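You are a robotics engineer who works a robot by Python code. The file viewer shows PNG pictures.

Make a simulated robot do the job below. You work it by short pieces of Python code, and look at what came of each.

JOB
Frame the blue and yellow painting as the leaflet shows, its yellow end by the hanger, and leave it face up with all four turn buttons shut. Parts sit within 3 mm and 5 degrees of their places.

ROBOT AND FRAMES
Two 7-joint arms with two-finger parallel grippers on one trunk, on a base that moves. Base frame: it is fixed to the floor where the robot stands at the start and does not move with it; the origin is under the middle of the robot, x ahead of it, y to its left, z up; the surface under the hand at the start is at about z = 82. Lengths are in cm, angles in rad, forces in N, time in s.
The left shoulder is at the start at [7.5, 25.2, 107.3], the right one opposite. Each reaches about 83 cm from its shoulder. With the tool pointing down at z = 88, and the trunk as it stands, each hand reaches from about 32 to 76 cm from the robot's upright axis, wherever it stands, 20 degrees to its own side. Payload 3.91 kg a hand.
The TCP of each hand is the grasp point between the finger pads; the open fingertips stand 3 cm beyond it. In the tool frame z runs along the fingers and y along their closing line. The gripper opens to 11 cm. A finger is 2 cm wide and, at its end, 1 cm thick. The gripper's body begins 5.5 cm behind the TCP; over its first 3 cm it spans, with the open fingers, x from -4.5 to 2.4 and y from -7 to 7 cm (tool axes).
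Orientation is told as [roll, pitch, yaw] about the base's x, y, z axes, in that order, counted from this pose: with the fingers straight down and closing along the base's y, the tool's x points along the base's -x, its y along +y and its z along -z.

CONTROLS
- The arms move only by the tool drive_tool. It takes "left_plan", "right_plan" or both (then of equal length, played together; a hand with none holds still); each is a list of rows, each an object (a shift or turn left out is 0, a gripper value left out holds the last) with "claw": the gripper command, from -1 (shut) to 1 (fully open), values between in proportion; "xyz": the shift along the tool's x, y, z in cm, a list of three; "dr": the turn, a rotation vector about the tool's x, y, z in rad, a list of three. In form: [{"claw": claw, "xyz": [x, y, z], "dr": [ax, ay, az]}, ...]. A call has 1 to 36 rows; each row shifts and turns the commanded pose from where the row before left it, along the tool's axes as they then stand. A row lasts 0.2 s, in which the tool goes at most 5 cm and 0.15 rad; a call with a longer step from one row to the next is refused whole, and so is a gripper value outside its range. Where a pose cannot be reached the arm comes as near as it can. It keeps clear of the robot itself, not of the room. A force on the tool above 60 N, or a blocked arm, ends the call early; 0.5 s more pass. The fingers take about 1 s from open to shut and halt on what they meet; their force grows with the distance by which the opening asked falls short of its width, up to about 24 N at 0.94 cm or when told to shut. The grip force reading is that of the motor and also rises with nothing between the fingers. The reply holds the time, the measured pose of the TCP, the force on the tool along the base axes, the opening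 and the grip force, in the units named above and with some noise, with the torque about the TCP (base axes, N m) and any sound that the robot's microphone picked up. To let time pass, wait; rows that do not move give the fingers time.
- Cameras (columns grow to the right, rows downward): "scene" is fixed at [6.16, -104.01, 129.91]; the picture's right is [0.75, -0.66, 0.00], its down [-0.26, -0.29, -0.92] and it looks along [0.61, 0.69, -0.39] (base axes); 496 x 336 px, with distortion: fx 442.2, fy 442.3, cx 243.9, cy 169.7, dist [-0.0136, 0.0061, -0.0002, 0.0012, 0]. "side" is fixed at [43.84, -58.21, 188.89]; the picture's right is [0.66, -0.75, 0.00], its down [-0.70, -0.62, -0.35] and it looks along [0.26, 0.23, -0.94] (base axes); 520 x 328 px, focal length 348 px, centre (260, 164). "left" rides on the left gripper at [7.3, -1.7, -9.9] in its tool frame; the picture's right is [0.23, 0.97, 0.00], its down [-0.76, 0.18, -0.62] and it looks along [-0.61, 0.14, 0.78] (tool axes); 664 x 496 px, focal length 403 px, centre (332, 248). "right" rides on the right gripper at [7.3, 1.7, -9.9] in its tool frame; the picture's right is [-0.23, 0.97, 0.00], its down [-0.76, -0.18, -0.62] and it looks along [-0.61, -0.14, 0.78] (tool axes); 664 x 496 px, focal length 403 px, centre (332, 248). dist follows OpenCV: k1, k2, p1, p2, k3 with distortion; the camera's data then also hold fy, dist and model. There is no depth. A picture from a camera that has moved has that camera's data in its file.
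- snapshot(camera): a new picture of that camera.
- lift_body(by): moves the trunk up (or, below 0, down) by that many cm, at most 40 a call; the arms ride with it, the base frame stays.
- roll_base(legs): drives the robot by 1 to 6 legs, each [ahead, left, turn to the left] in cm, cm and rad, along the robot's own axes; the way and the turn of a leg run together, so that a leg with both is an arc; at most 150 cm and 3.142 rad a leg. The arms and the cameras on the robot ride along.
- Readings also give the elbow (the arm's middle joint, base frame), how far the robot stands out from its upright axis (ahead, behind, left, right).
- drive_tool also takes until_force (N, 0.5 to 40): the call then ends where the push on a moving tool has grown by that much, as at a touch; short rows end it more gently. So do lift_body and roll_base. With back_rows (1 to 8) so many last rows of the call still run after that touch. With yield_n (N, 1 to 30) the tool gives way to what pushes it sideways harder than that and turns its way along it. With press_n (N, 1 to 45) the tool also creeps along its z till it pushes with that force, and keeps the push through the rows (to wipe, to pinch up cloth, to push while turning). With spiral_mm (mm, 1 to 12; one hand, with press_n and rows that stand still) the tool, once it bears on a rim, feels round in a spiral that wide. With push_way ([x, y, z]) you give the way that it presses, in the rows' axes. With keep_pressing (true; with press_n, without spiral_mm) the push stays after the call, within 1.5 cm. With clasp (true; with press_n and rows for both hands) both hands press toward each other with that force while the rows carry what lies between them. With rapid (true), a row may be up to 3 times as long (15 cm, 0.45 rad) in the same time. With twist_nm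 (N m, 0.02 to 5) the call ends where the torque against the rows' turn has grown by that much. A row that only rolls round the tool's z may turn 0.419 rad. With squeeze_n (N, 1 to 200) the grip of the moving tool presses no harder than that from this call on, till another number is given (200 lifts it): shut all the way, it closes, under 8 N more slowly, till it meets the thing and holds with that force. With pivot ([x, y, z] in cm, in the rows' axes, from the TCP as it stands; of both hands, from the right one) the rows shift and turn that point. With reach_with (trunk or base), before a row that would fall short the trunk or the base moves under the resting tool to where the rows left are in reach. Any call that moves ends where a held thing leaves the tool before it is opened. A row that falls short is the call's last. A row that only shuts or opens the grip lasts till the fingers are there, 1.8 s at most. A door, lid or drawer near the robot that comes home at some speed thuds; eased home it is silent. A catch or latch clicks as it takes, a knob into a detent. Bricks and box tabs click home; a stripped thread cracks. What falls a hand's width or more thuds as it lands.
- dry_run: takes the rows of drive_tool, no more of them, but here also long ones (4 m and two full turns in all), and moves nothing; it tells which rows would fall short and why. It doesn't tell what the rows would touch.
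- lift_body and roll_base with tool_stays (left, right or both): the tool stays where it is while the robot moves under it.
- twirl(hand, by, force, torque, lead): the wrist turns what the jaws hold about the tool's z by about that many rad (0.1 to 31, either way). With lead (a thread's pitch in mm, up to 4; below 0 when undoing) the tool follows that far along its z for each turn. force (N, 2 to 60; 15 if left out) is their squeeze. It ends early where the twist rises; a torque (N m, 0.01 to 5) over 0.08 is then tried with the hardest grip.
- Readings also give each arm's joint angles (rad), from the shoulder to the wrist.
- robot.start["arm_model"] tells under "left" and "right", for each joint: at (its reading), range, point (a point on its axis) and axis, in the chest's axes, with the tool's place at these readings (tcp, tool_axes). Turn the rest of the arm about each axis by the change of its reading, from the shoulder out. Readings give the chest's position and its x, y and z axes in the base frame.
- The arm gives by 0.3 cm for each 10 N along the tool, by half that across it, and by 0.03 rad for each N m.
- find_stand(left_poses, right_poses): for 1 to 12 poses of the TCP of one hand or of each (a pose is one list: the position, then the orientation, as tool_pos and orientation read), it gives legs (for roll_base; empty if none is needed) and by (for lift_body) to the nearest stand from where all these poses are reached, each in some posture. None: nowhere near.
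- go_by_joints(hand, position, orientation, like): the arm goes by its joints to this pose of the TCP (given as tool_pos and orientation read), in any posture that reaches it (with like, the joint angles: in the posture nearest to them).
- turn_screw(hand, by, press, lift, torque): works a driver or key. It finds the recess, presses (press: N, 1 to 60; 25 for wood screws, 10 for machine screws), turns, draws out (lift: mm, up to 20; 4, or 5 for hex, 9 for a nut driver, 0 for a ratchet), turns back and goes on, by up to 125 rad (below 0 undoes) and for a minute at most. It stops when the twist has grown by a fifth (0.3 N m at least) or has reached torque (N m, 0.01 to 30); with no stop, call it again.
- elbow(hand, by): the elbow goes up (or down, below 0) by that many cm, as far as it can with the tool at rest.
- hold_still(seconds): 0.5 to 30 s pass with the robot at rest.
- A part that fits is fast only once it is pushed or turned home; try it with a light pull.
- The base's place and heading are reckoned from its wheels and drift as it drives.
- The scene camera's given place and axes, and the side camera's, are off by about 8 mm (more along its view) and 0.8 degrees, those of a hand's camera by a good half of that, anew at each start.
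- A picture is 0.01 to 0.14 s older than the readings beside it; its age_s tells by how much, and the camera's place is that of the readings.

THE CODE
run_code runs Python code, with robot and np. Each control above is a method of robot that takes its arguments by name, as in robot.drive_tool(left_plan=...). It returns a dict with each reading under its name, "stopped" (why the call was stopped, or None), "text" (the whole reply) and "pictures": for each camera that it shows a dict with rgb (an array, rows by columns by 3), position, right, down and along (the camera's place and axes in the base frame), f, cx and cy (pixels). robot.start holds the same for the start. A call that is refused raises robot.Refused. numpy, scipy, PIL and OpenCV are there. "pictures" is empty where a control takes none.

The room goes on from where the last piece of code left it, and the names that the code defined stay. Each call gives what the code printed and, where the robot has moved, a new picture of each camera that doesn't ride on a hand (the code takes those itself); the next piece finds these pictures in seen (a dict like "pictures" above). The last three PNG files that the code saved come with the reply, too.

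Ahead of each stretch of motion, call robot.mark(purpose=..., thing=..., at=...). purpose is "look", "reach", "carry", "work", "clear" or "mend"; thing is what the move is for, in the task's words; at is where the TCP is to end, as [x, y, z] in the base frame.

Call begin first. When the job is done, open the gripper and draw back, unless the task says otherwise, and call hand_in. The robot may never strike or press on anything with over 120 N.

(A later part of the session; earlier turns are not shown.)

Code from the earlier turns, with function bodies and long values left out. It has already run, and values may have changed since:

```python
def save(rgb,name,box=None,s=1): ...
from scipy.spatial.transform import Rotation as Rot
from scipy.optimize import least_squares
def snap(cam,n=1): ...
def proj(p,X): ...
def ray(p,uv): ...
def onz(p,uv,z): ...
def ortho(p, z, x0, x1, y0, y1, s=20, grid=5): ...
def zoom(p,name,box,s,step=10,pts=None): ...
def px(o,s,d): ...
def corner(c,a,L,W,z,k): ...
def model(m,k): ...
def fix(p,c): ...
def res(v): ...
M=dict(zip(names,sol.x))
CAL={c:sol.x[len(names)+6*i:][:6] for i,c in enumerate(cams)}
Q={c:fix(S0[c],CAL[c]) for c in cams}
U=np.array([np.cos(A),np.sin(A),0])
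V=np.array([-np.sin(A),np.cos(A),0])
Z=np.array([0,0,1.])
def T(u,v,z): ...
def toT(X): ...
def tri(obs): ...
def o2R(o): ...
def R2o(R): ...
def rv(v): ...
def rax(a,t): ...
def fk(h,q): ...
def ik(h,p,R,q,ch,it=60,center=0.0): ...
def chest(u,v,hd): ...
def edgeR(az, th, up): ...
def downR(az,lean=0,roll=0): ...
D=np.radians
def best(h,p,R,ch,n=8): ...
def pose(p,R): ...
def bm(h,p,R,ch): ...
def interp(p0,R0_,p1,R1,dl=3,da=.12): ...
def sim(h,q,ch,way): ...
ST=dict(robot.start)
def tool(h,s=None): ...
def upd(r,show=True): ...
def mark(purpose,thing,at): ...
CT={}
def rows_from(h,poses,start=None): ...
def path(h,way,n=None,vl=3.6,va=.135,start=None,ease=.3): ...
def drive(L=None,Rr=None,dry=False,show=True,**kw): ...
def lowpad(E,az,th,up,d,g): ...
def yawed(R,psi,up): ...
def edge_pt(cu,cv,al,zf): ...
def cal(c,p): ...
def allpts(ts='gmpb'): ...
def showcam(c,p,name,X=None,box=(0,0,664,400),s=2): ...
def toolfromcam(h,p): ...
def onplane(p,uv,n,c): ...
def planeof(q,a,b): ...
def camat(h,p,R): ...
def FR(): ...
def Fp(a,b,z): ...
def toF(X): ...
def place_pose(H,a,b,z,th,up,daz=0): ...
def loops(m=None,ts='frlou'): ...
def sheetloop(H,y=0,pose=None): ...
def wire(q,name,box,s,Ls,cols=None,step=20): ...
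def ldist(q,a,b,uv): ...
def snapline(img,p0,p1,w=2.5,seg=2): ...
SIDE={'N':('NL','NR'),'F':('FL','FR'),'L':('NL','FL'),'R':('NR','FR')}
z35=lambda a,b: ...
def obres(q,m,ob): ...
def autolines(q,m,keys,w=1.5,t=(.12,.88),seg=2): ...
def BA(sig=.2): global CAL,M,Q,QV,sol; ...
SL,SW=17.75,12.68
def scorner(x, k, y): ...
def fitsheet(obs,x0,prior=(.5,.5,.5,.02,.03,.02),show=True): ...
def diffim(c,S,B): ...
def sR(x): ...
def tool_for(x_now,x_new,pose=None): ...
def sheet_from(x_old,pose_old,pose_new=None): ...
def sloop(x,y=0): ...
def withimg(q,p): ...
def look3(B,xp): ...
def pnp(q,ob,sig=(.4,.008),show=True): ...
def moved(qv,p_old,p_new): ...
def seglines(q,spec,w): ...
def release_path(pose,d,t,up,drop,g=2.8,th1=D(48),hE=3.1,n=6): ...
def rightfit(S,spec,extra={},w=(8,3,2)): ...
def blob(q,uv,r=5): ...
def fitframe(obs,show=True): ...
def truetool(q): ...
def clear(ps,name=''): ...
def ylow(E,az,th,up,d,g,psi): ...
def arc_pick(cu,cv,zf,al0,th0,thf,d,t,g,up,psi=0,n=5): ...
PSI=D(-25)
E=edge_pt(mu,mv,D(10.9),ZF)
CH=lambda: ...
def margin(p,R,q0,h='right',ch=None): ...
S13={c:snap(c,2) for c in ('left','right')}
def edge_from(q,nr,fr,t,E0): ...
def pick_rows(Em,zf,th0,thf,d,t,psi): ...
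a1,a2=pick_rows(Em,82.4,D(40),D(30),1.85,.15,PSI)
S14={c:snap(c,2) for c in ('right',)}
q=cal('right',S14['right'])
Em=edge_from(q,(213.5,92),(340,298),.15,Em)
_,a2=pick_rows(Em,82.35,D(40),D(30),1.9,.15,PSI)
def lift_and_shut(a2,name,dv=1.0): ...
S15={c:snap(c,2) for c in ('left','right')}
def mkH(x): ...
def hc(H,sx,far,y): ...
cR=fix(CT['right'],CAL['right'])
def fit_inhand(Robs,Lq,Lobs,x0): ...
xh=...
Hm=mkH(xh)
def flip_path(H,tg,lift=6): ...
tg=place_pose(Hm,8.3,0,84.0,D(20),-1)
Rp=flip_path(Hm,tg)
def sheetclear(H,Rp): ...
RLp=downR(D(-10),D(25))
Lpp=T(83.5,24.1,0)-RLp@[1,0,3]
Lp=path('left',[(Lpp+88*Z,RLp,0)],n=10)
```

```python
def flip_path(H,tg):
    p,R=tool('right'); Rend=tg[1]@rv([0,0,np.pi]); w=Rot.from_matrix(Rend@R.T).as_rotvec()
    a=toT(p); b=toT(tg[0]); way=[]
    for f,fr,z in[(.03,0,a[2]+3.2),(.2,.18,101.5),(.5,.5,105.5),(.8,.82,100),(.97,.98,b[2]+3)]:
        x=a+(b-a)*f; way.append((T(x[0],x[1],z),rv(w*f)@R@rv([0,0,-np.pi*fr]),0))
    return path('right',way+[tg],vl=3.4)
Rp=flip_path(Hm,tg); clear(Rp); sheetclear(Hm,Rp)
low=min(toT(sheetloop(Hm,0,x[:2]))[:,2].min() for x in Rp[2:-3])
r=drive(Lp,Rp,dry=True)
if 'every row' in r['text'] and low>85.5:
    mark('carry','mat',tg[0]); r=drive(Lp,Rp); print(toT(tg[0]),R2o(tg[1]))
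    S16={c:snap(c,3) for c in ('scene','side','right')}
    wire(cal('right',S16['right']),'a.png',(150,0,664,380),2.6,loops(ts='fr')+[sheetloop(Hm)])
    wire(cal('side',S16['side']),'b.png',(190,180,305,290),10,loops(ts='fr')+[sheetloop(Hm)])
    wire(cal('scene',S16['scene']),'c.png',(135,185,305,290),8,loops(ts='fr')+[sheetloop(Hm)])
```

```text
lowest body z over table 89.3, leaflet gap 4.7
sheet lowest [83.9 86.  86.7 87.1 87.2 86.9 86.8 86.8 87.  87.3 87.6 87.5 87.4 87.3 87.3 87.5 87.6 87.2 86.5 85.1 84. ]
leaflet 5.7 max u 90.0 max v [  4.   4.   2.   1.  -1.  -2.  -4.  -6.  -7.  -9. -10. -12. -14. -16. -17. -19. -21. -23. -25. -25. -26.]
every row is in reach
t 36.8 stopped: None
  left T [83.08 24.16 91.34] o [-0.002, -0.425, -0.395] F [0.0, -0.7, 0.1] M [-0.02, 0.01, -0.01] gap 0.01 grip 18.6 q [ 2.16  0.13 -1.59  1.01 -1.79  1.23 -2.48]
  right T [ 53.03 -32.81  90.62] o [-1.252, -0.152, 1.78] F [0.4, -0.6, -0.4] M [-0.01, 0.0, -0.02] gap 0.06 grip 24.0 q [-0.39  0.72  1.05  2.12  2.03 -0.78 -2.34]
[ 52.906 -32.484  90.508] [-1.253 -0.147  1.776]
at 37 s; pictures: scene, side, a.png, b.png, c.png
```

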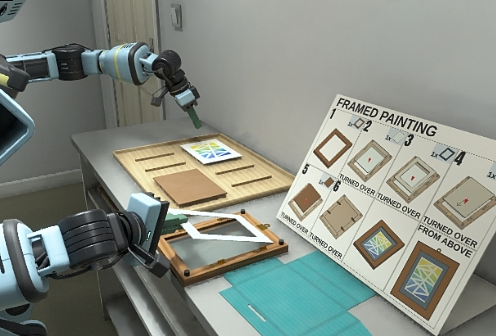

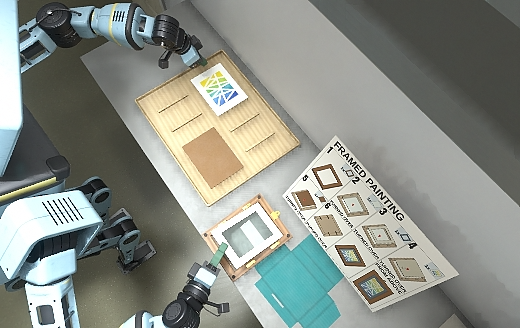

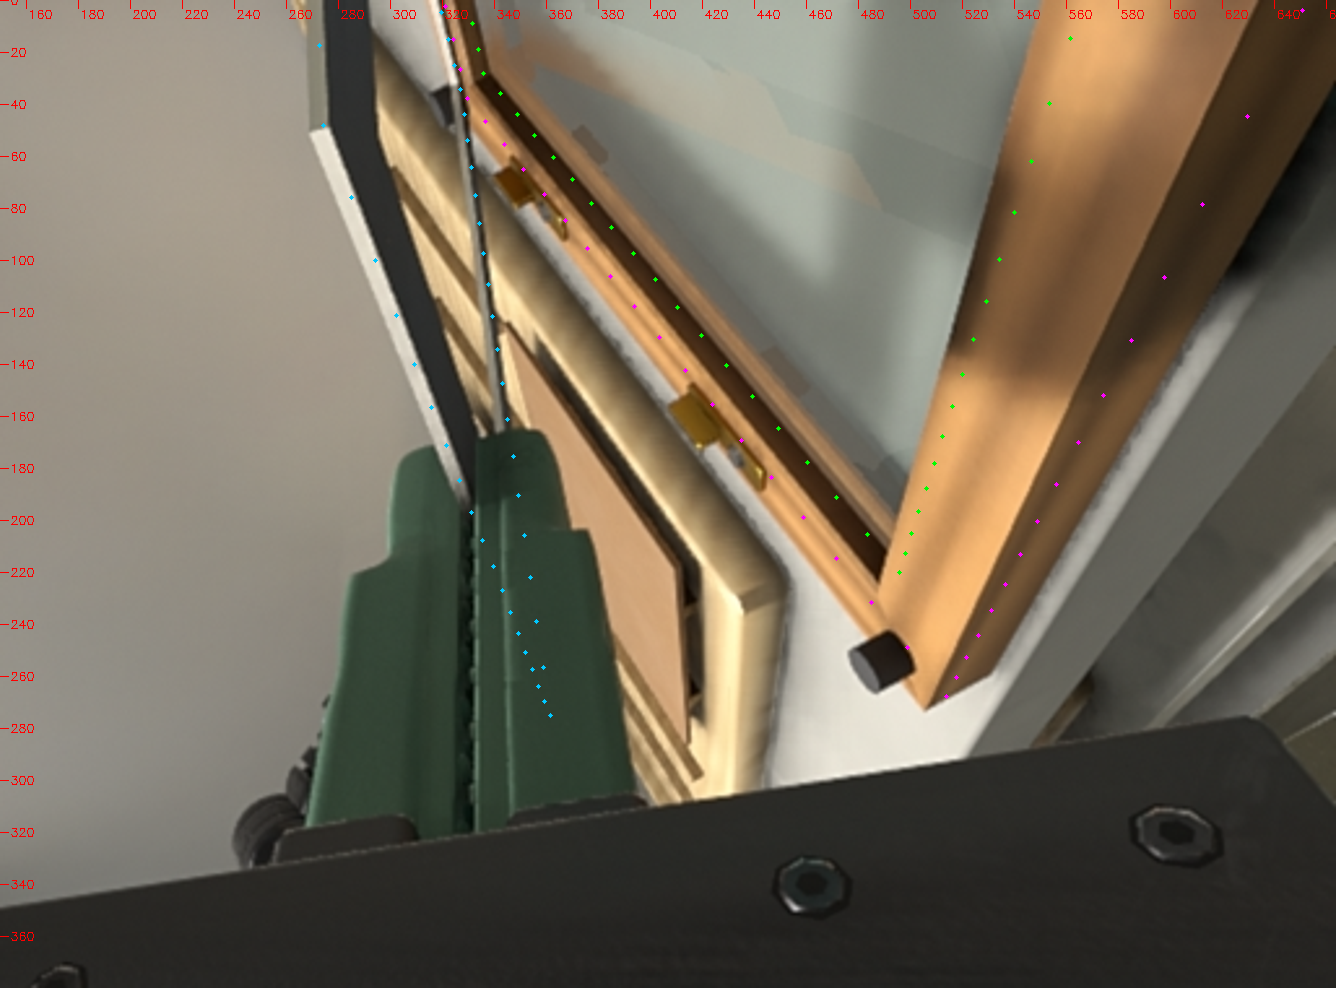

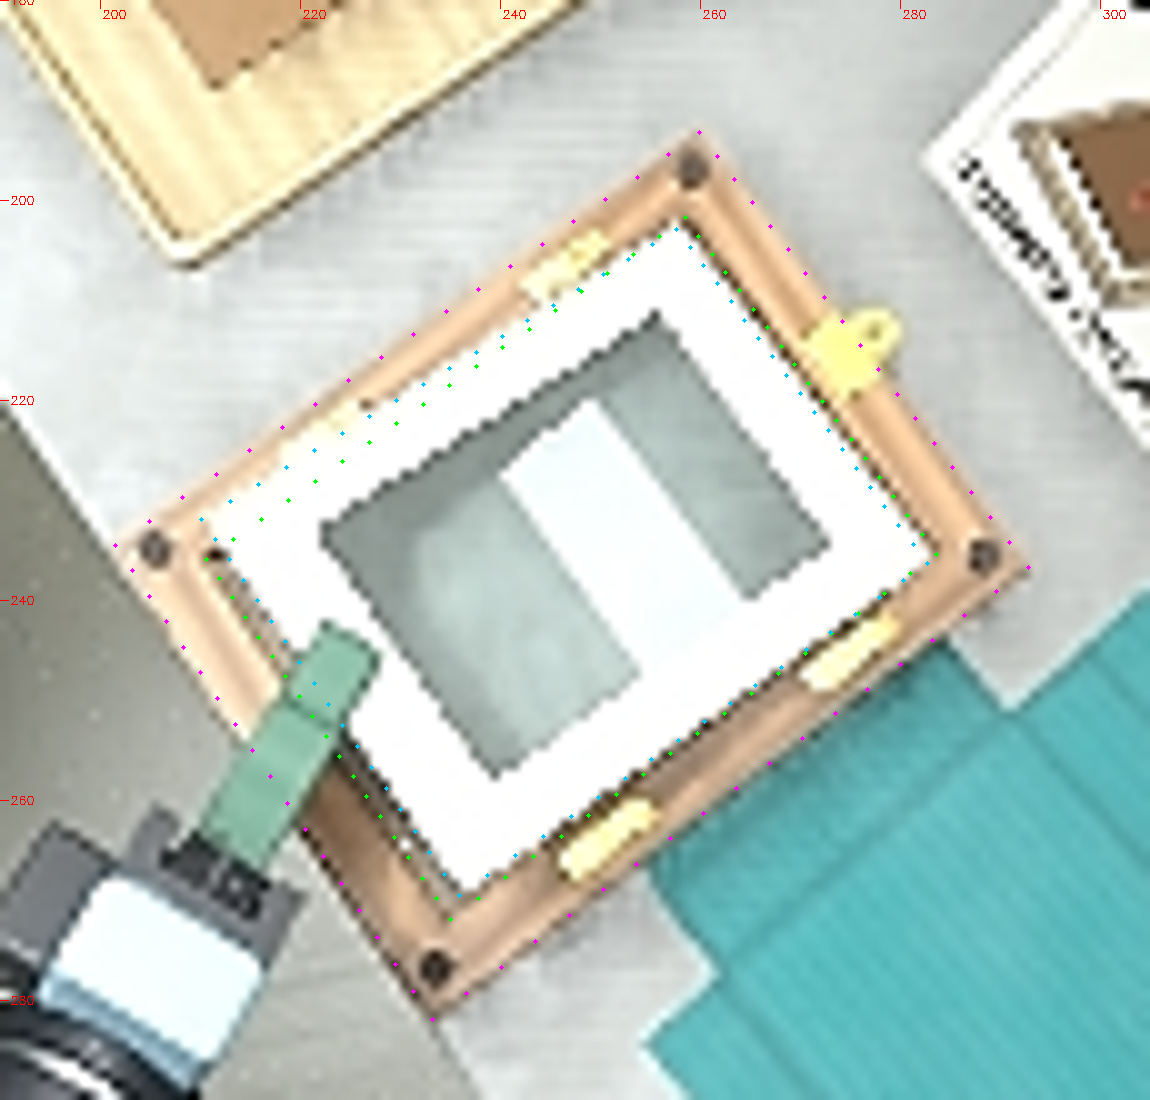

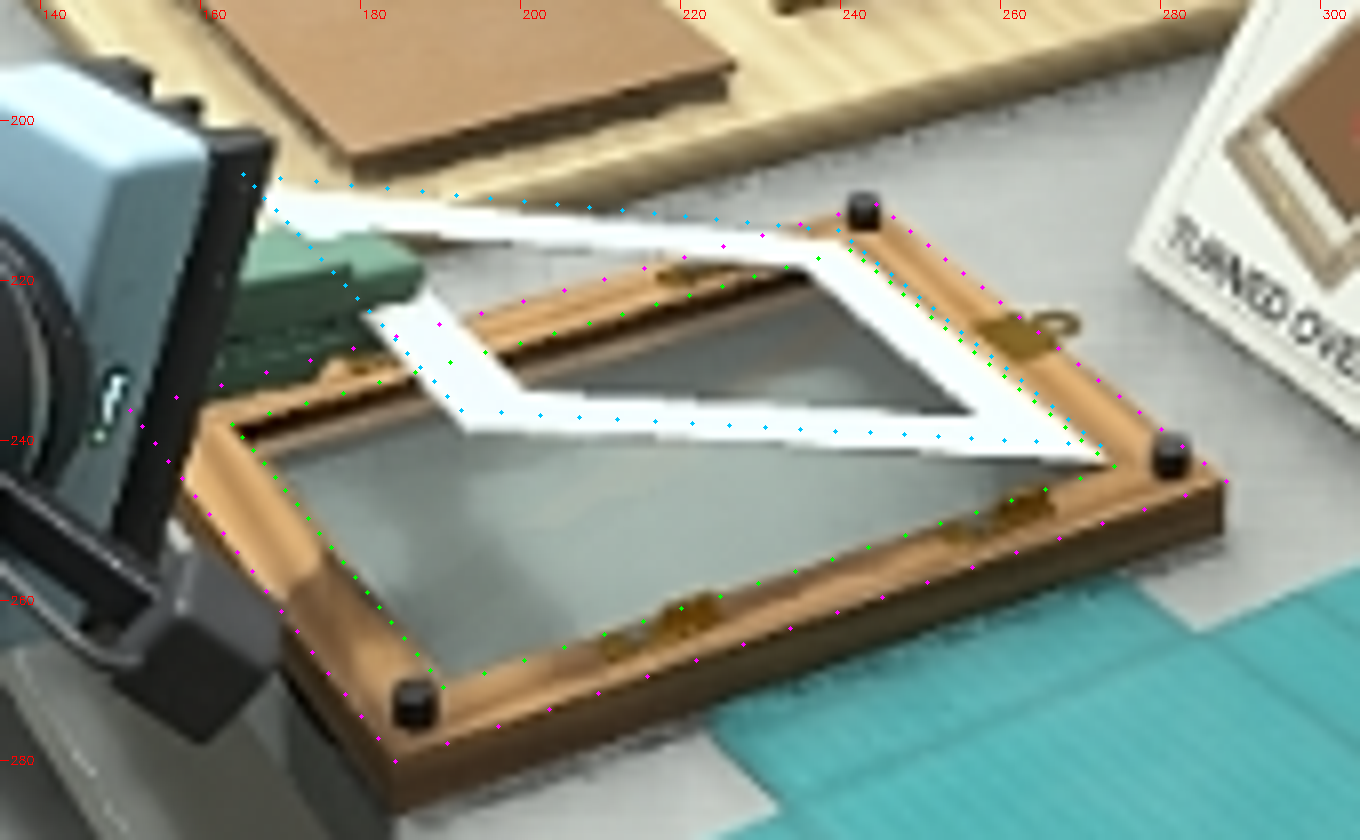

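```python
def autosheet(S,x0,t,extra=[],ws=(3,1.5,1.2),prior=(.5,.5,.5,.02,.03,.02),spec=None):
    x=np.r_[x0,0,0]
    spec=spec or {'side':[('F',.1,.9),('L',.1,.9),('R',.1,.9),('N',.05,.3),('N',.7,.95)],'scene':[('F',.1,.85),('L',.15,.9),('R',.05,.85),('N',.72,.95)]}
    for w in ws:
        obs=[]
        for ci,c in enumerate(('side','scene')):
            q=withimg(Q[c],S[c]); cen=proj(q,sloop(x).mean(0))
            for k,t0,t1 in spec[c]:
                y=-t/2 if (k=='R' or (k=='N' and c=='scene')) else t/2
                a,b=[scorner(x,kk,y) for kk in SIDE[k]]
                uv=snapline(q['rgb'],proj(q,a+(b-a)*t0),proj(q,a+(b-a)*t1),w,2 if t1-t0>.5 else 1)
                obs.append((q,k,y,uv,ci,-np.sign(ldist(q,a,b,cen)[0])))
        def res(x):
            out=list((x[:6]-x0)/np.array(prior))+list(x[6:]/.4)
            for q,k,y,uv,ci,sg in obs: out+=list((sg*ldist(q,*[scorner(x,c,y) for c in SIDE[k]],uv)-x[6+ci])/.25)
            for q,k,y,uv,sg in extra:
                out+=list((proj(q,scorner(x,k,y))-uv)/sg) if len(k)==2 else list(ldist(q,*[scorner(x,c,y) for c in SIDE[k]],uv)/sg)
            return np.array(out)
        s=least_squares(res,x,loss='soft_l1',f_scale=2); x=s.x
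    print('sheet',x,'sd',np.sqrt(np.diag(np.linalg.inv(s.jac.T@s.jac)))[:6],'\n res',s.fun[8:].round(1)); return x[:6]
def x_from_H(H,up,pose=None):
    p,R=pose or tool('right'); Rs=R@H[1]; e=Rot.from_matrix(np.stack([Rs[:,2],up*Rs[:,0],up*Rs[:,1]],1)).as_euler('ZYX'); return np.r_[toF(p+R@H[0]),e[1],e[0]-M['fa'],e[2]]
x0=x_from_H(Hm,-1); print(x0)
xa=autosheet(S16,x0-[0,0,.3,0,0,0],.15)
z26=lambda a,b:(150+a/2.6,b/2.6)
q16=rightfit(S16,{'rN':(.08,.75),'fN':(.08,.7),'rL':(.08,.92),'fL':(.08,.25)},{'rNL':z26(877,583),'fNL':z26(926,712),'rFL':z26(477,84),'kNL':z26(864,673)},w=(3,2))
print('by hand camera',x_from_H(Hm,-1,truetool(q16)))
ex=[(q16,'NR',0,(272.7,50),1.5),(q16,'FL',-.07,(327.5,33),1.2),(q16,'N',-.07,[(330.5,190)],1.5)]
xs=autosheet(S16,xa,.15,ex,ws=(1.2,)); print(toF(sloop(xs)))
zoom(q16,'a.png',(295,0,375,80),14,pts=proj(q16,np.array([scorner(xs,'FL',-.07),model(M,'rFL')])))
```

```text
[ 8.402 -0.224 84.06   0.352  0.006  0.005]
sheet [ 8.525 -0.116 83.617  0.351  0.006  0.001  0.273  0.025] sd [0.037 0.071 0.058 0.005 0.007 0.008] 
 res [ 0.5  0.2 -0.  -0.2  0.3 -0.3  0.3 -0.3 -0.3  0.  -0.   0.2 -0.6  0.3  0.4]
pnp shift [-0.07  0.18  0.06] [ 0.006  0.002 -0.004] rms 0.77
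cam off [-0.37  0.49 -0.34]
by hand camera [ 8.314 -0.353 83.913  0.338 -0.021 -0.016]
sheet [ 8.478 -0.303 83.686  0.349 -0.021 -0.01   0.279 -0.034] sd [0.036 0.056 0.056 0.003 0.004 0.006] 
 res [ 0.2  1.3 -2.2  0.5  2.5 -0.9  1.  -2.7 -0.7  0.3 -1.1  0.3  2.   0.9 -1.5  0.2 -3.5  1.9 -0.6  0.2]
[[-8.087  6.385 89.696]
 [ 8.589  6.035 83.627]
 [ 8.367 -6.642 83.745]
 [-8.31  -6.292 89.814]]
at 37 s; pictures: a.png
```

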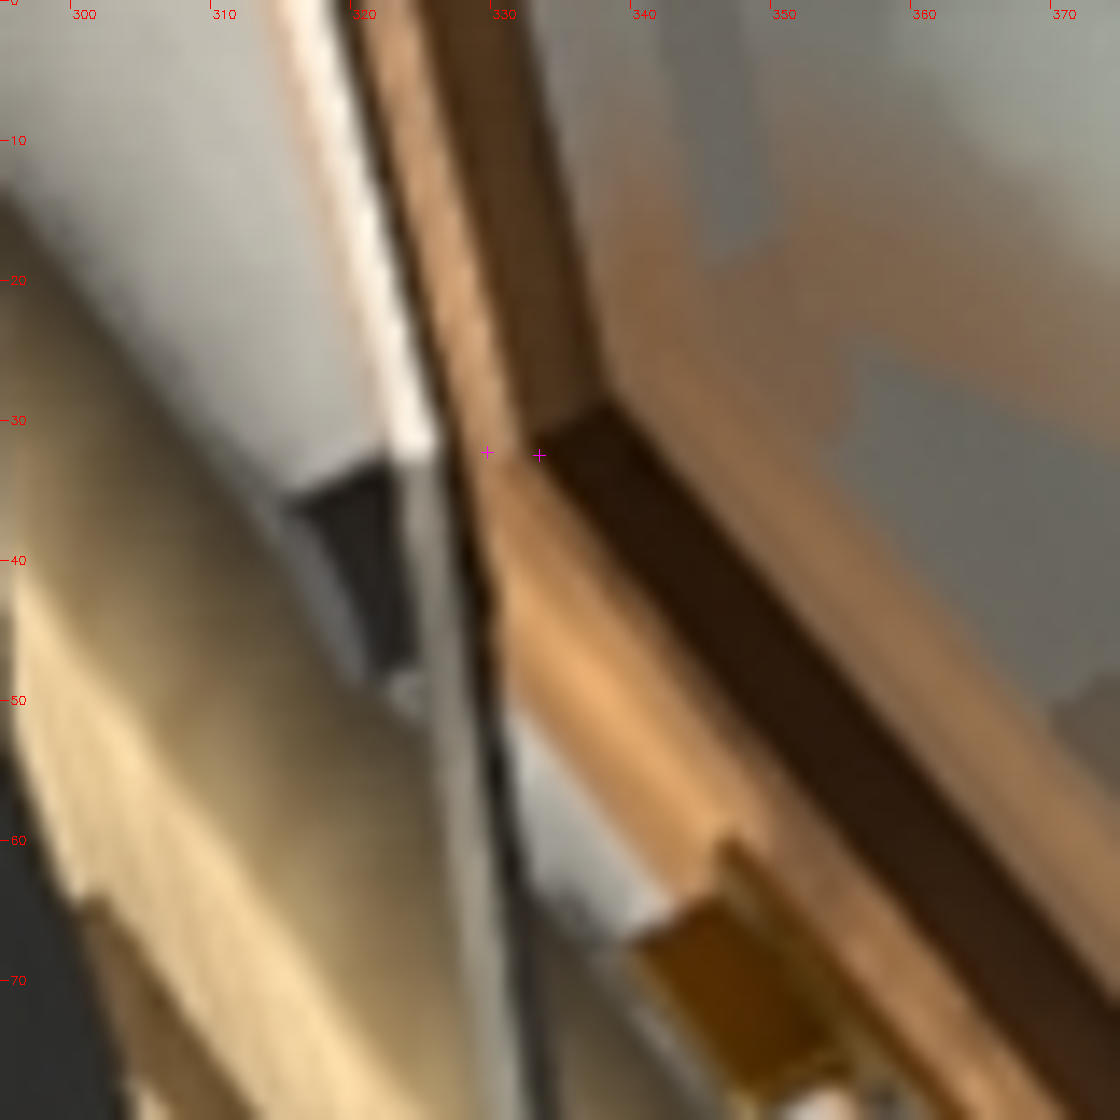

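```python
def spt(x,da,db,y): return Fp(*x[:3])+sR(x)@[da,db,y]
def frame_check(S):
    for c,keys in(('side',['fF','fL','fR']),('scene',['fF','fR','rR'])):
        q=withimg(Q[c],S[c]); ob=autolines(q,M,keys,1.0); print(c,{k:(obres(q,M,{k:v})/1.6).round(2) for k,v in ob.items()})
    q=withimg(Q['side'],S['side']); print('bumpers',[(blob(q,proj(q,model(M,'k'+k)-.4*Z),2)-proj(q,model(M,'k'+k)-.4*Z)).round(2) for k in('NL','FL','FR','NR')])
frame_check(S16)
def joint(S,x0,t,q0,fob,sob,spec=None):
    spec=spec or {'side':[('F',.1,.9),('L',.1,.9),('R',.1,.9),('N',.05,.3),('N',.7,.95)],'scene':[('F',.1,.85),('L',.15,.9),('R',.05,.85),('N',.72,.95)]}
    obs=[]
    for ci,c in enumerate(('side','scene')):
        q=withimg(Q[c],S[c]); cen=proj(q,sloop(x0).mean(0))
        for k,t0,t1 in spec[c]:
            y=-t/2 if (k=='R' or (k=='N' and c=='scene')) else t/2; a,b=[scorner(x0,kk,y) for kk in SIDE[k]]
            obs.append((q,k,y,snapline(q['rgb'],proj(q,a+(b-a)*t0),proj(q,a+(b-a)*t1),1.2,2 if t1-t0>.5 else 1),ci,-np.sign(ldist(q,a,b,cen)[0])))
    def res(x):
        out=list((x[:6]-x0)/np.array([.5,.5,.5,.02,.03,.02]))+list(x[6:8]/.4)+list(x[8:11]/.25)+list(x[11:14]/.006)
        for q,k,y,uv,ci,sg in obs: out+=list((sg*ldist(q,*[scorner(x,c,y) for c in SIDE[k]],uv)-x[6+ci])/.3)
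        q=fix(q0,x[8:14]); out+=list(obres(q,M,fob)/1.2)
        for pt_,uv,sg in sob: out+=list((proj(q,spt(x,*pt_))-uv)/sg) if not isinstance(pt_[0],str) else list(ldist(q,*[scorner(x,c,pt_[1]) for c in SIDE[pt_[0]]],uv)/sg)
        return np.array(out)
    s=least_squares(res,np.r_[x0,np.zeros(8)],loss='soft_l1',f_scale=2); x=s.x
    print('joint',x[:6],'sd',np.sqrt(np.diag(np.linalg.inv(s.jac.T@s.jac)))[:6],'\n res',s.fun[8:].round(1)); return x[:6],fix(q0,x[8:14])
fob=seglines(q16,{'rN':(.08,.75),'fN':(.08,.7),'rL':(.08,.92),'fL':(.08,.25)},2); fob.update({'rNL':z26(877,583),'fNL':z26(926,712),'rFL':(332.7,31.8),'rF':[(324.7,1)]})
xs,qj=joint(S16,xa,.15,cal('right',S16['right']),fob,[((-SL,-SW/2,0),(272.7,50),2),((-2.32,SW/2-2.02,-.07),(326.4,32.3),1),(('N',-.07),[(330.5,190)],1.5)])
print(toF(sloop(xs))); pt,Rt=truetool(qj); print('true-reported',toT(pt-tool('right')[0]))
```

```text
side {'fF': array([-0.3,  1. ]), 'fL': array([-0.19, -0.09]), 'fR': array([-0.38,  0.02])}
scene {'fF': array([-0.19, -0.39]), 'fR': array([-0.28,  0.02]), 'rR': array([-0.18,  0.02])}
bumpers [array([-0.26, -0.  ]), array([ 0.01, -0.09]), array([ 0.12, -0.03]), array([-0.28,  0.18])]
joint [ 8.501 -0.084 83.634  0.351  0.01   0.001] sd [0.037 0.057 0.048 0.004 0.005 0.006] 
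 res [ 1.7 -0.7 -0.5  0.3 -0.6 -1.   0.7  0.2 -0.2 -0.1  0.3 -0.  -0.1 -0.3  0.  -0.2 -0.2  0.  -0.2  0.3  0.4  1.   0.2  0.2 -1.1  1.1  0.8 -0.9 -1.   0.1  0.9
 -0.3 -1.  -0.4  0.6 -0.4  0.1 -0.2  0.  -0.4 -0.1]
[[-8.227  6.089 89.744]
 [ 8.438  6.256 83.637]
 [ 8.563 -6.423 83.63 ]
 [-8.103 -6.591 89.737]]
true-reported [-0.119 -0.122 -0.386]
at 37 s; pictures: none, as the robot has not moved
```

```python
th=xs[3]
w=[tool_for(xs,np.array(x)) for x in([8.5,-.1,83.45,th,.004,-.022],[8.52,-.1,83.3,th,0,-.035],[8.56,.0,83.27,th,0,-.035],[8.6,.1,83.25,th,0,-.033],[8.64,.1,83.08,th,0,-.016],[8.7,.06,82.9,th,0,0])]
pose16=tool('right')
mark('carry','mat',w[-1][0])
r=drive(Rr=w,until_force=5)
xp=sheet_from(xs,pose16); print(xp,'M table',toT(ST['right_moment']))
S17={c:snap(c,3) for c in ('scene','side','right')}
frame_check(S17)
SPEC2={'side':[('F',.1,.9),('L',.1,.8),('R',.1,.8),('N',.05,.3),('N',.7,.95)],'scene':[('F',.1,.75),('L',.15,.9),('R',.05,.8),('N',.72,.95)]}
xa=autosheet(S17,xp,.15,spec=SPEC2); print(toF(sloop(xa)))
zoom(S17['right'],'a.png',(255,0,560,290),4)
zoom(S17['side'],'b.png',(190,180,305,290),8)
zoom(S17['scene'],'c.png',(135,185,305,290),8)
```

```text
t 38.4 stopped: None
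  left T [83.09 24.14 91.36] o [-0.002, -0.425, -0.395] F [-0.9, 0.3, 0.5] M [0.02, -0.02, 0.01] gap 0.01 grip 18.5 q [ 2.16  0.13 -1.59  1.02 -1.79  1.23 -2.48]
  right T [ 53.18 -32.39  89.66] o [-1.252, -0.151, 1.771] F [-0.4, -0.4, 0.8] M [-0.01, -0.07, 0.0] gap 0.06 grip 24.2 q [-0.38  0.72  1.02  2.12  2.   -0.75 -2.34]
[ 8.663  0.161 82.68   0.351  0.001 -0.   ] M table [ 0.005 -0.071  0.   ]
side {'fF': array([-0.3,  0.9]), 'fL': array([-0.19, -0.19]), 'fR': array([-0.28, -0.08])}
scene {'fF': array([-0.19, -0.49]), 'fR': array([-0.28, -0.19]), 'rR': array([-0.08, -0.08])}
bumpers [array([-0.27, -0.01]), array([-0.09, -0.2 ]), array([ 0.16, -0.2 ]), array([-0.2 ,  0.01])]
sheet [ 8.788  0.054 82.87   0.348 -0.     0.003  0.277 -0.03 ] sd [0.036 0.077 0.059 0.005 0.007 0.008] 
 res [ 0.1  0.5  0.  -0.3  0.2 -0.3  0.1  0.1  0.1 -0.3  0.5 -0.3  0.1 -0.3  0.2]
[[-7.891  6.401 88.935]
 [ 8.798  6.394 82.889]
 [ 8.778 -6.286 82.85 ]
 [-7.91  -6.279 88.895]]
at 38 s; pictures: scene, side, a.png, b.png, c.png
```

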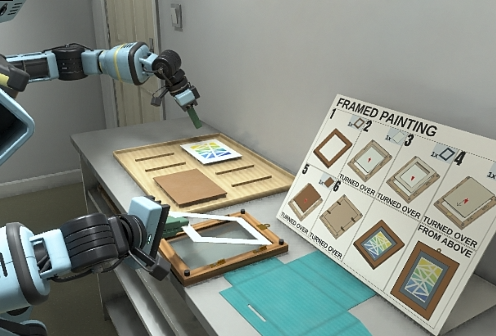

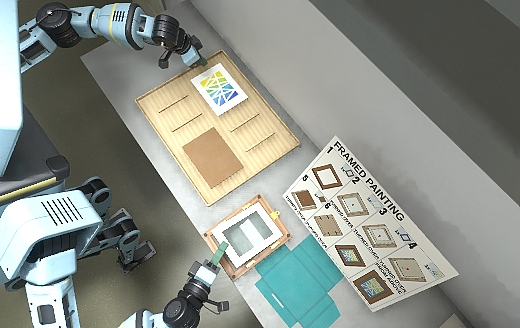

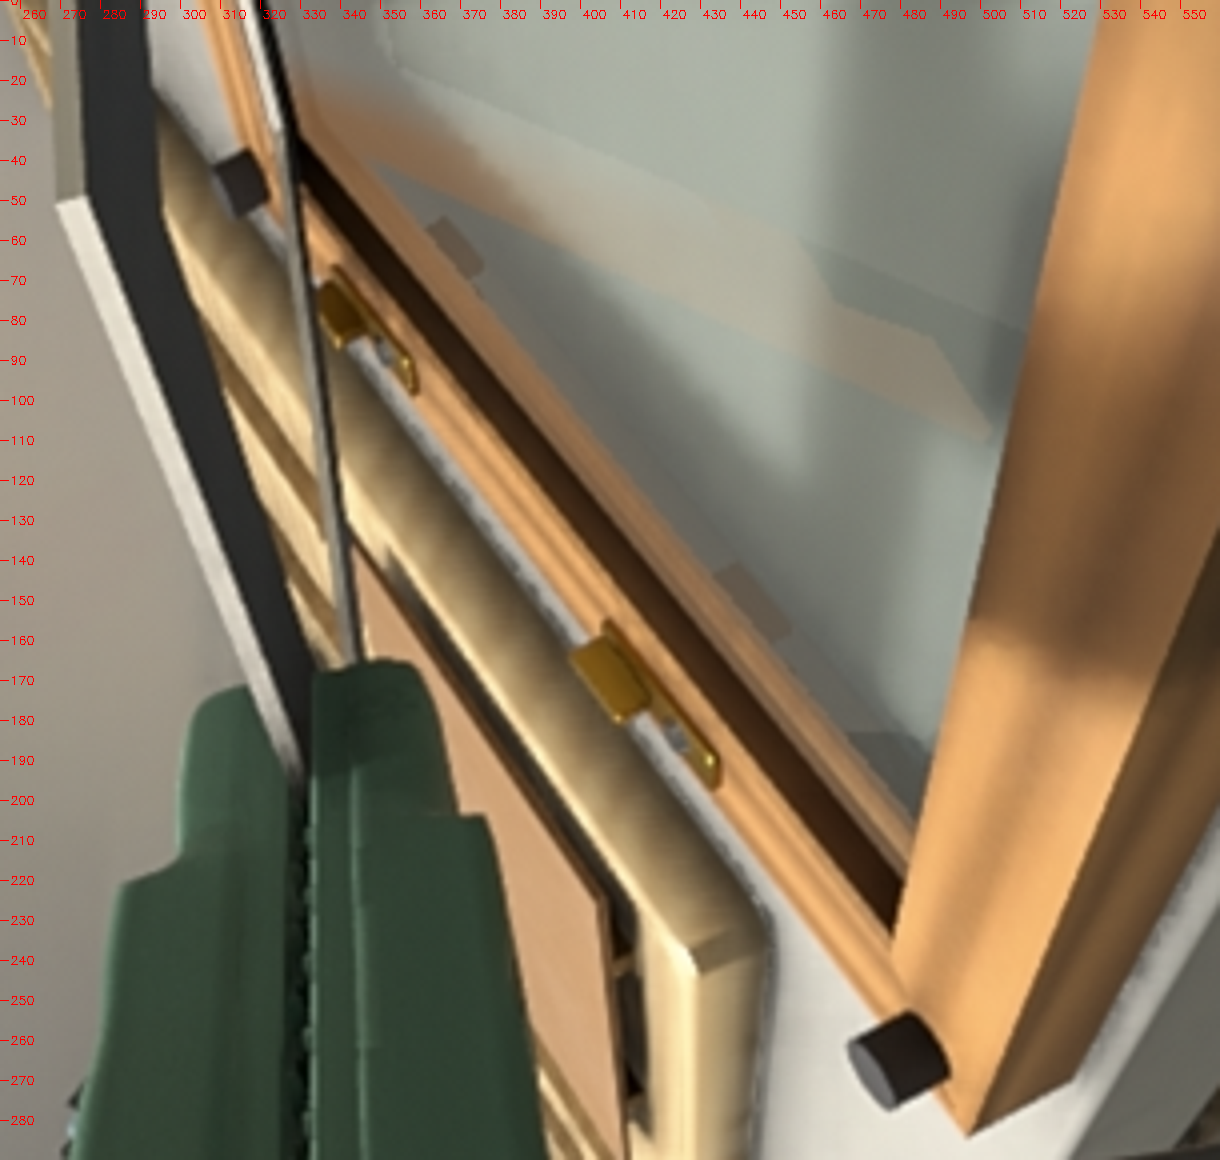

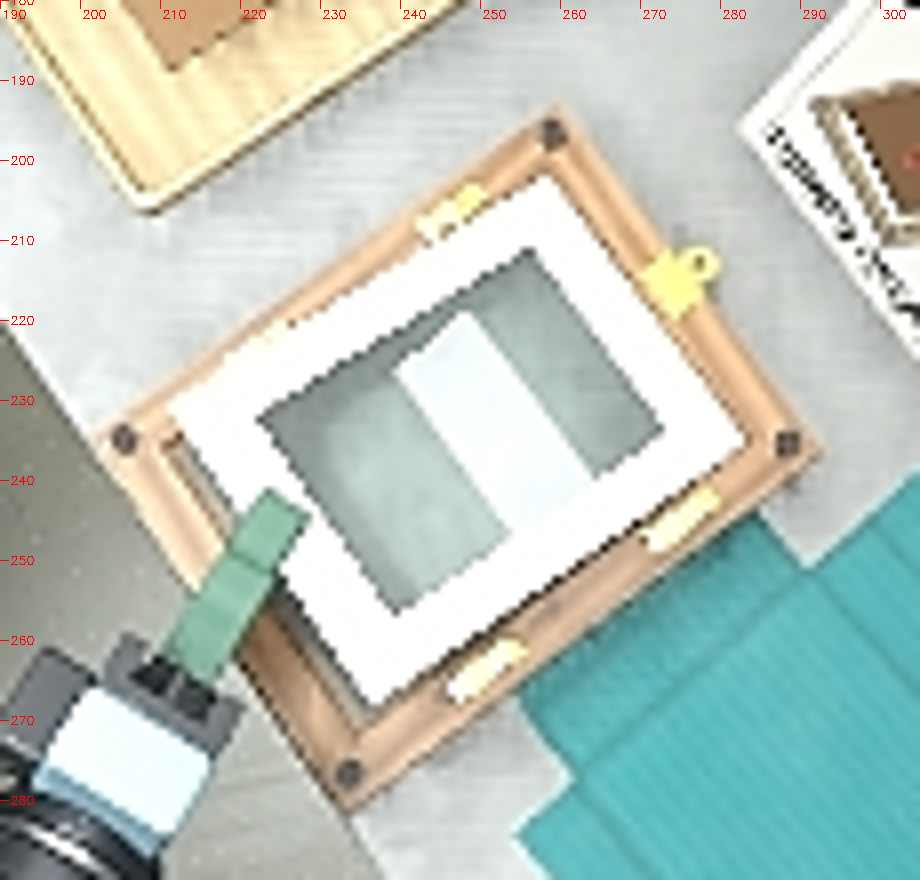

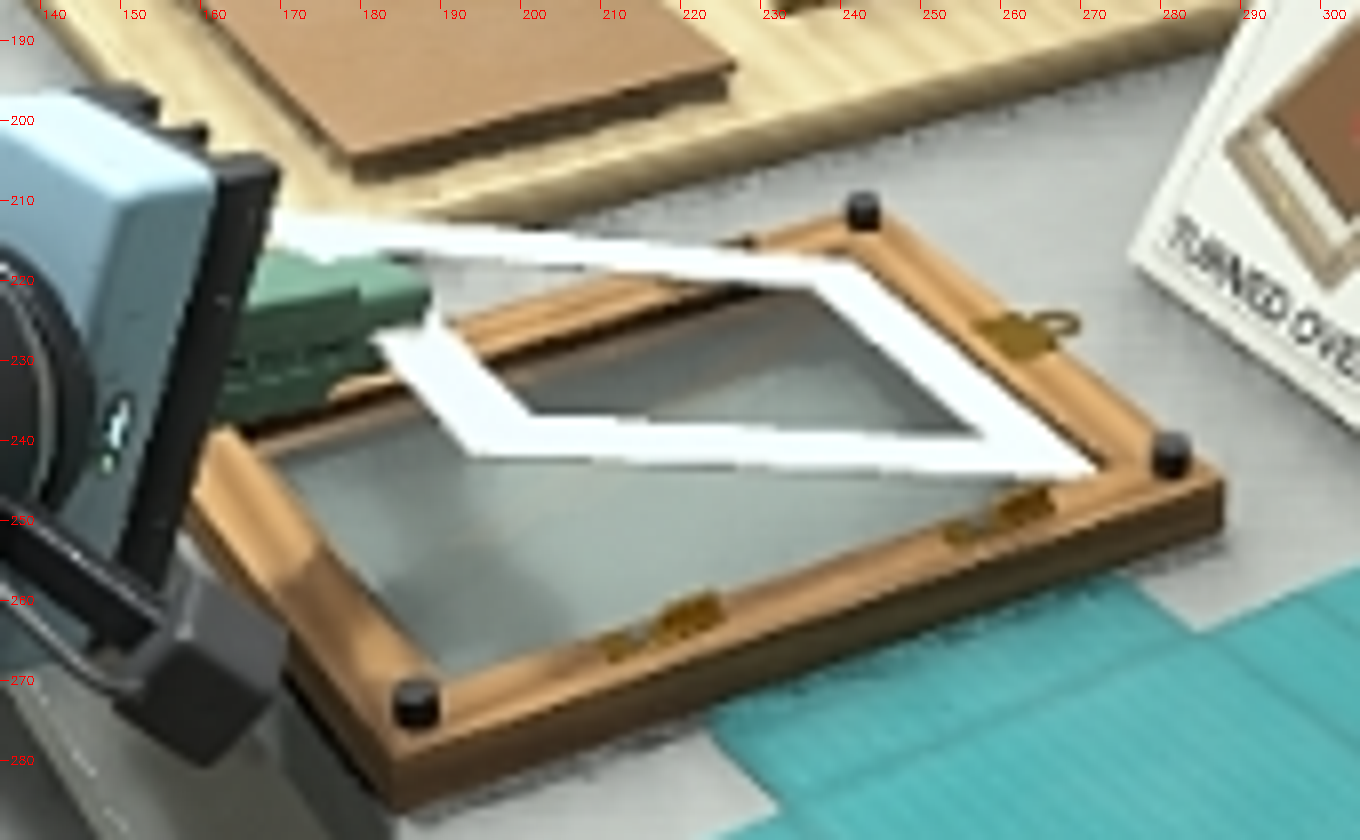

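```python
def release2(H,t,up,drop,fwd,hE,side=0,g=2.8,th1=D(48)):
    p,R=tool('right'); Rs=R@H[1]; th0=np.arcsin(-Rs[2,2]); c_,e1,e2=FR()
    O=p+R@H[0]-up*t/2*R[:,1]-drop*Z; en=H[0]-H[1]@[0,0,SL]+np.array([0,-up*g/2,0]); E0=p+R@en; al0=np.arcsin((E0[2]-O[2])/SL); al1=np.arcsin(hE/SL)
    db=(E0-O)@e2; out=[(p,R,g)]
    for s in np.cumsum([.6,1,1.1,1.1,1,.6])/5.4:
        al=al0+(al1-al0)*s; E=O+SL*(-np.cos(al)*e1+np.sin(al)*Z)+(db+side*s)*e2+fwd*s*e1; Rn=rv(e2*(th1-th0)*s)@R
        out.append((E-Rn@en,Rn,g))
    return out
Rp=release2(Hm,.15,-1,0,.1,3.35,-.04)
r=drive(Rr=Rp+[(Rp[-1][0]-3*U,Rp[-1][1])],dry=True)
if 'every' in r['text']:
    mark('carry','mat',Rp[-1][0])
    r=drive(Rr=Rp,until_force=8); print(toT(Rp[-1][0]))
    S18={c:snap(c,3) for c in ('scene','side','right')}
    frame_check(S18)
    SPEC3={'side':[('F',.1,.9),('L',.1,.8),('R',.1,.8),('N',.05,.25)],'scene':[('F',.1,.75),('L',.45,.85),('R',.15,.65)]}
    xa=autosheet(S18,np.array([8.85,0,82.85,D(11),0,0]),.15,spec=SPEC3,prior=(.3,.15,.05,.03,.02,.003)); print(toF(sloop(xa)))
    p,R=tool('right'); print('finger lowest (reported)',min((p+R@[x,y,3])[2] for x in(-1,1) for y in(1.4,2.4)))
    wire(cal('right',S18['right']),'a.png',(100,0,600,380),2.6,loops(ts='fr'))
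    zoom(S18['side'],'b.png',(190,180,305,290),8)
    zoom(S18['scene'],'c.png',(135,185,305,290),8)
```

```text
every row is in reach
t 40.6 stopped: None
  left T [83.1  24.15 91.34] o [-0.002, -0.425, -0.395] F [0.3, 0.2, -0.4] M [-0.02, 0.03, -0.01] gap 0.01 grip 18.8 q [ 2.16  0.13 -1.59  1.01 -1.79  1.23 -2.48]
  right T [ 54.02 -32.43  88.15] o [-0.788, -0.323, 1.657] F [0.7, -0.9, 0.1] M [0.0, 0.03, -0.01] gap 2.81 grip 0.2 q [-0.64  1.01  1.18  2.08  1.87 -0.91 -1.84]
[ 53.877 -32.431  88.273]
side {'fF': array([-0.3,  0.8]), 'fL': array([-0.19, -0.19]), 'fR': array([-0.38, -0.08])}
scene {'fF': array([-0.29, -0.49]), 'fR': array([-0.38, -0.19]), 'rR': array([-0.08, -0.58])}
bumpers [array([-0.25,  0.01]), array([ 0.01, -0.3 ]), array([ 0.16, -0.2 ]), array([-0.05, -0.03])]
sheet [ 8.892  0.054 82.835  0.175 -0.    -0.     0.178 -0.378] sd [0.042 0.077 0.045 0.007 0.007 0.003] 
 res [ 0.1  0.5 -0.  -0.  -0.2 -0.2  0.1 -0.2 -0.2 -0.2 -0. ]
[[-8.586  6.397 85.925]
 [ 8.893  6.394 82.833]
 [ 8.891 -6.286 82.837]
 [-8.588 -6.283 85.929]]
finger lowest (reported) 84.21272756986491
at 41 s; pictures: scene, side, a.png, b.png, c.png
```

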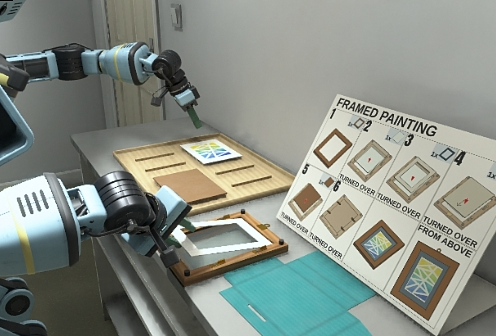

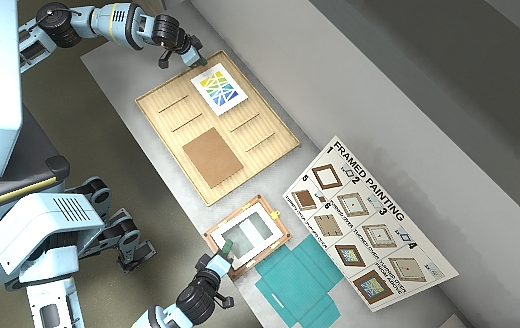

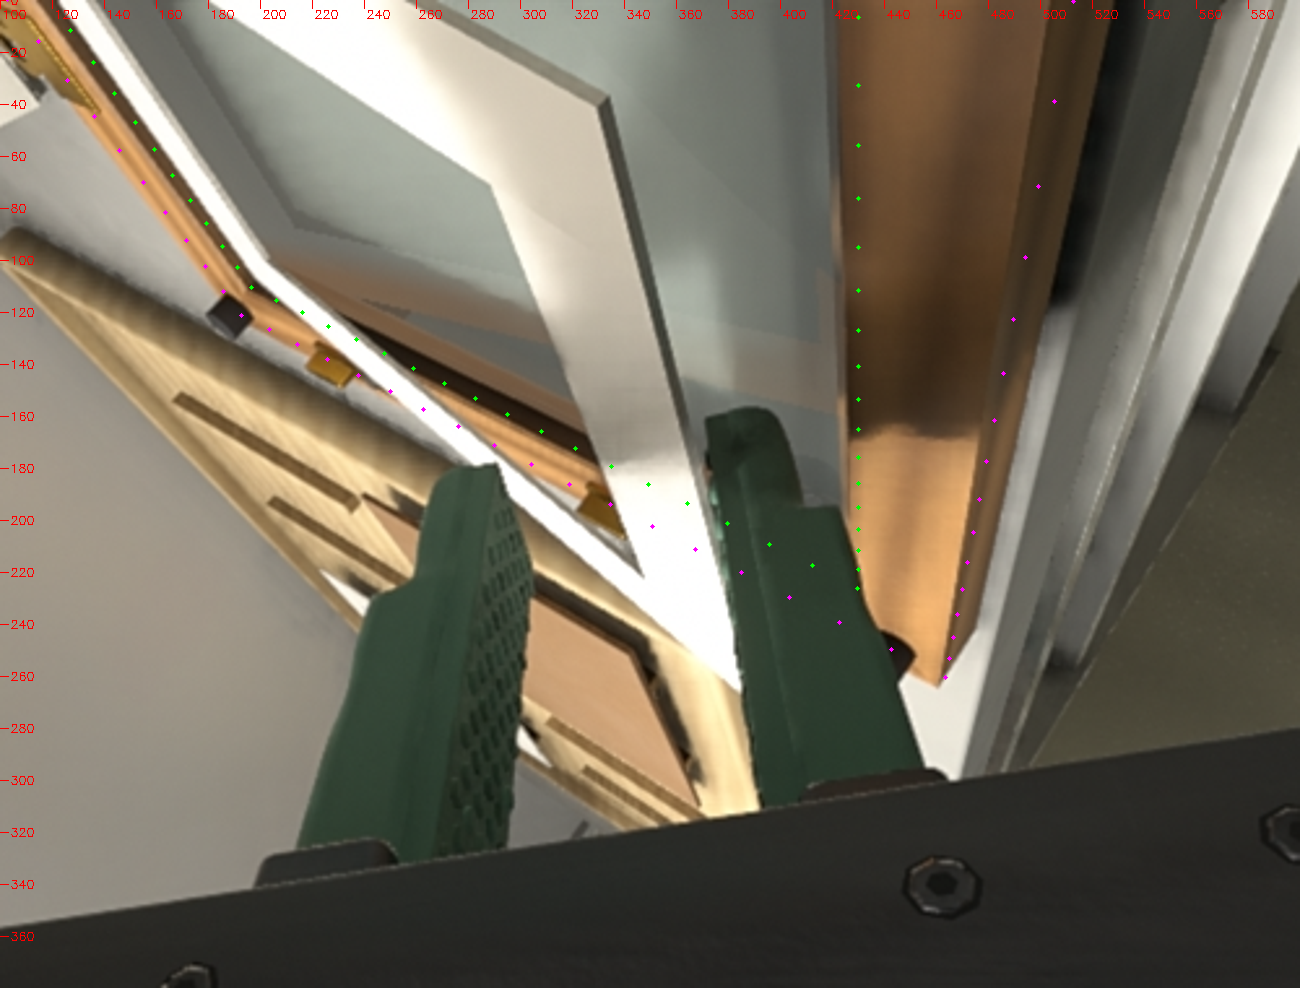

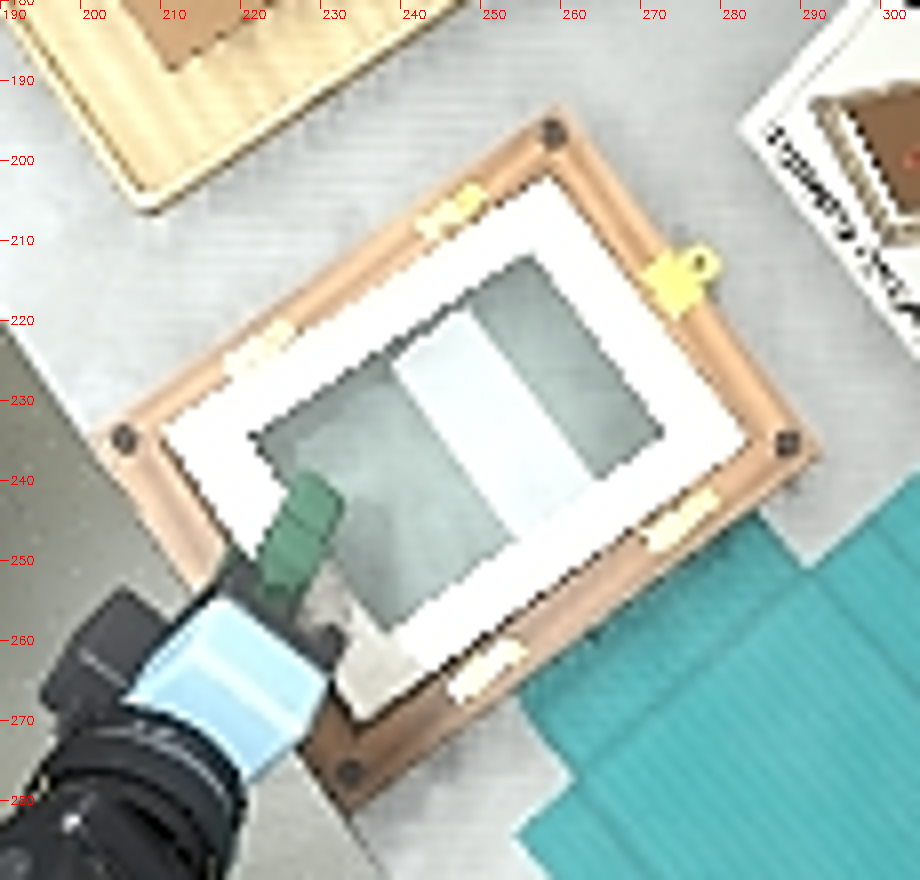

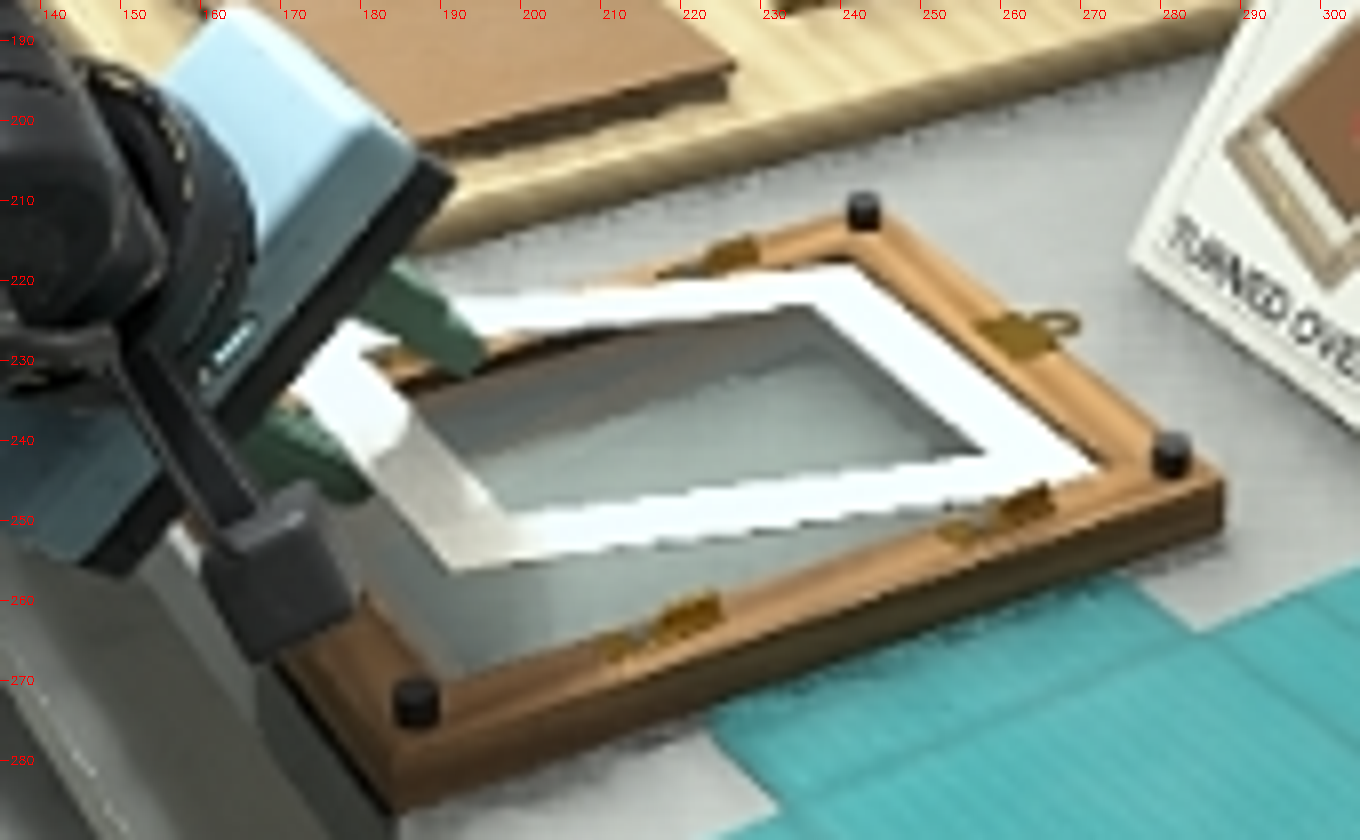

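```python
def withdraw(name,total=2.2):
    p,R=tool('right'); c_,e1,e2=FR()
    Rp=[(p-a*total/2.2*e1+z*Z,R,2.8) for a,z in[(.25,0),(.6,0),(1.0,0),(1.4,0),(1.8,0),(2.2,.1)]]
    mark('clear',name,Rp[-1][0]); r=drive(Rr=Rp); print(r['text'].split('chest axes')[1][75:])
    S={c:snap(c,3) for c in ('scene','side','right')}; frame_check(S)
    zoom(S['right'],'a.png',(100,0,600,380),2.6,20); zoom(S['side'],'b.png',(190,180,305,290),8); zoom(S['scene'],'c.png',(135,185,305,290),8); return S
S19=withdraw('mat')
```

```text
t 42.1 stopped: None
  left T [83.08 24.15 91.37] o [-0.002, -0.425, -0.395] F [-0.1, 0.4, 0.5] M [0.02, 0.03, -0.03] gap 0.01 grip 18.9 q [ 2.16  0.13 -1.59  1.01 -1.79  1.23 -2.48]
  right T [ 51.69 -32.41  88.37] o [-0.789, -0.322, 1.659] F [0.1, -0.2, -0.2] M [0.03, -0.01, 0.03] gap 2.81 grip 0.3 q [-0.67  0.94  1.21  2.13  1.89 -0.93 -1.87]
15]]
side {'fF': array([-0.3,  0.8]), 'fL': array([-0.19, -0.19]), 'fR': array([-0.28, -0.08])}
scene {'fF': array([-0.29, -0.49]), 'fR': array([-0.28, -0.19]), 'rR': array([-0.08, -0.08])}
bumpers [array([-0.27, -0.02]), array([ 0.02, -0.29]), array([ 0.16, -0.2 ]), array([-0.19, -0.02])]
at 42 s; pictures: scene, side, a.png, b.png, c.png
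```

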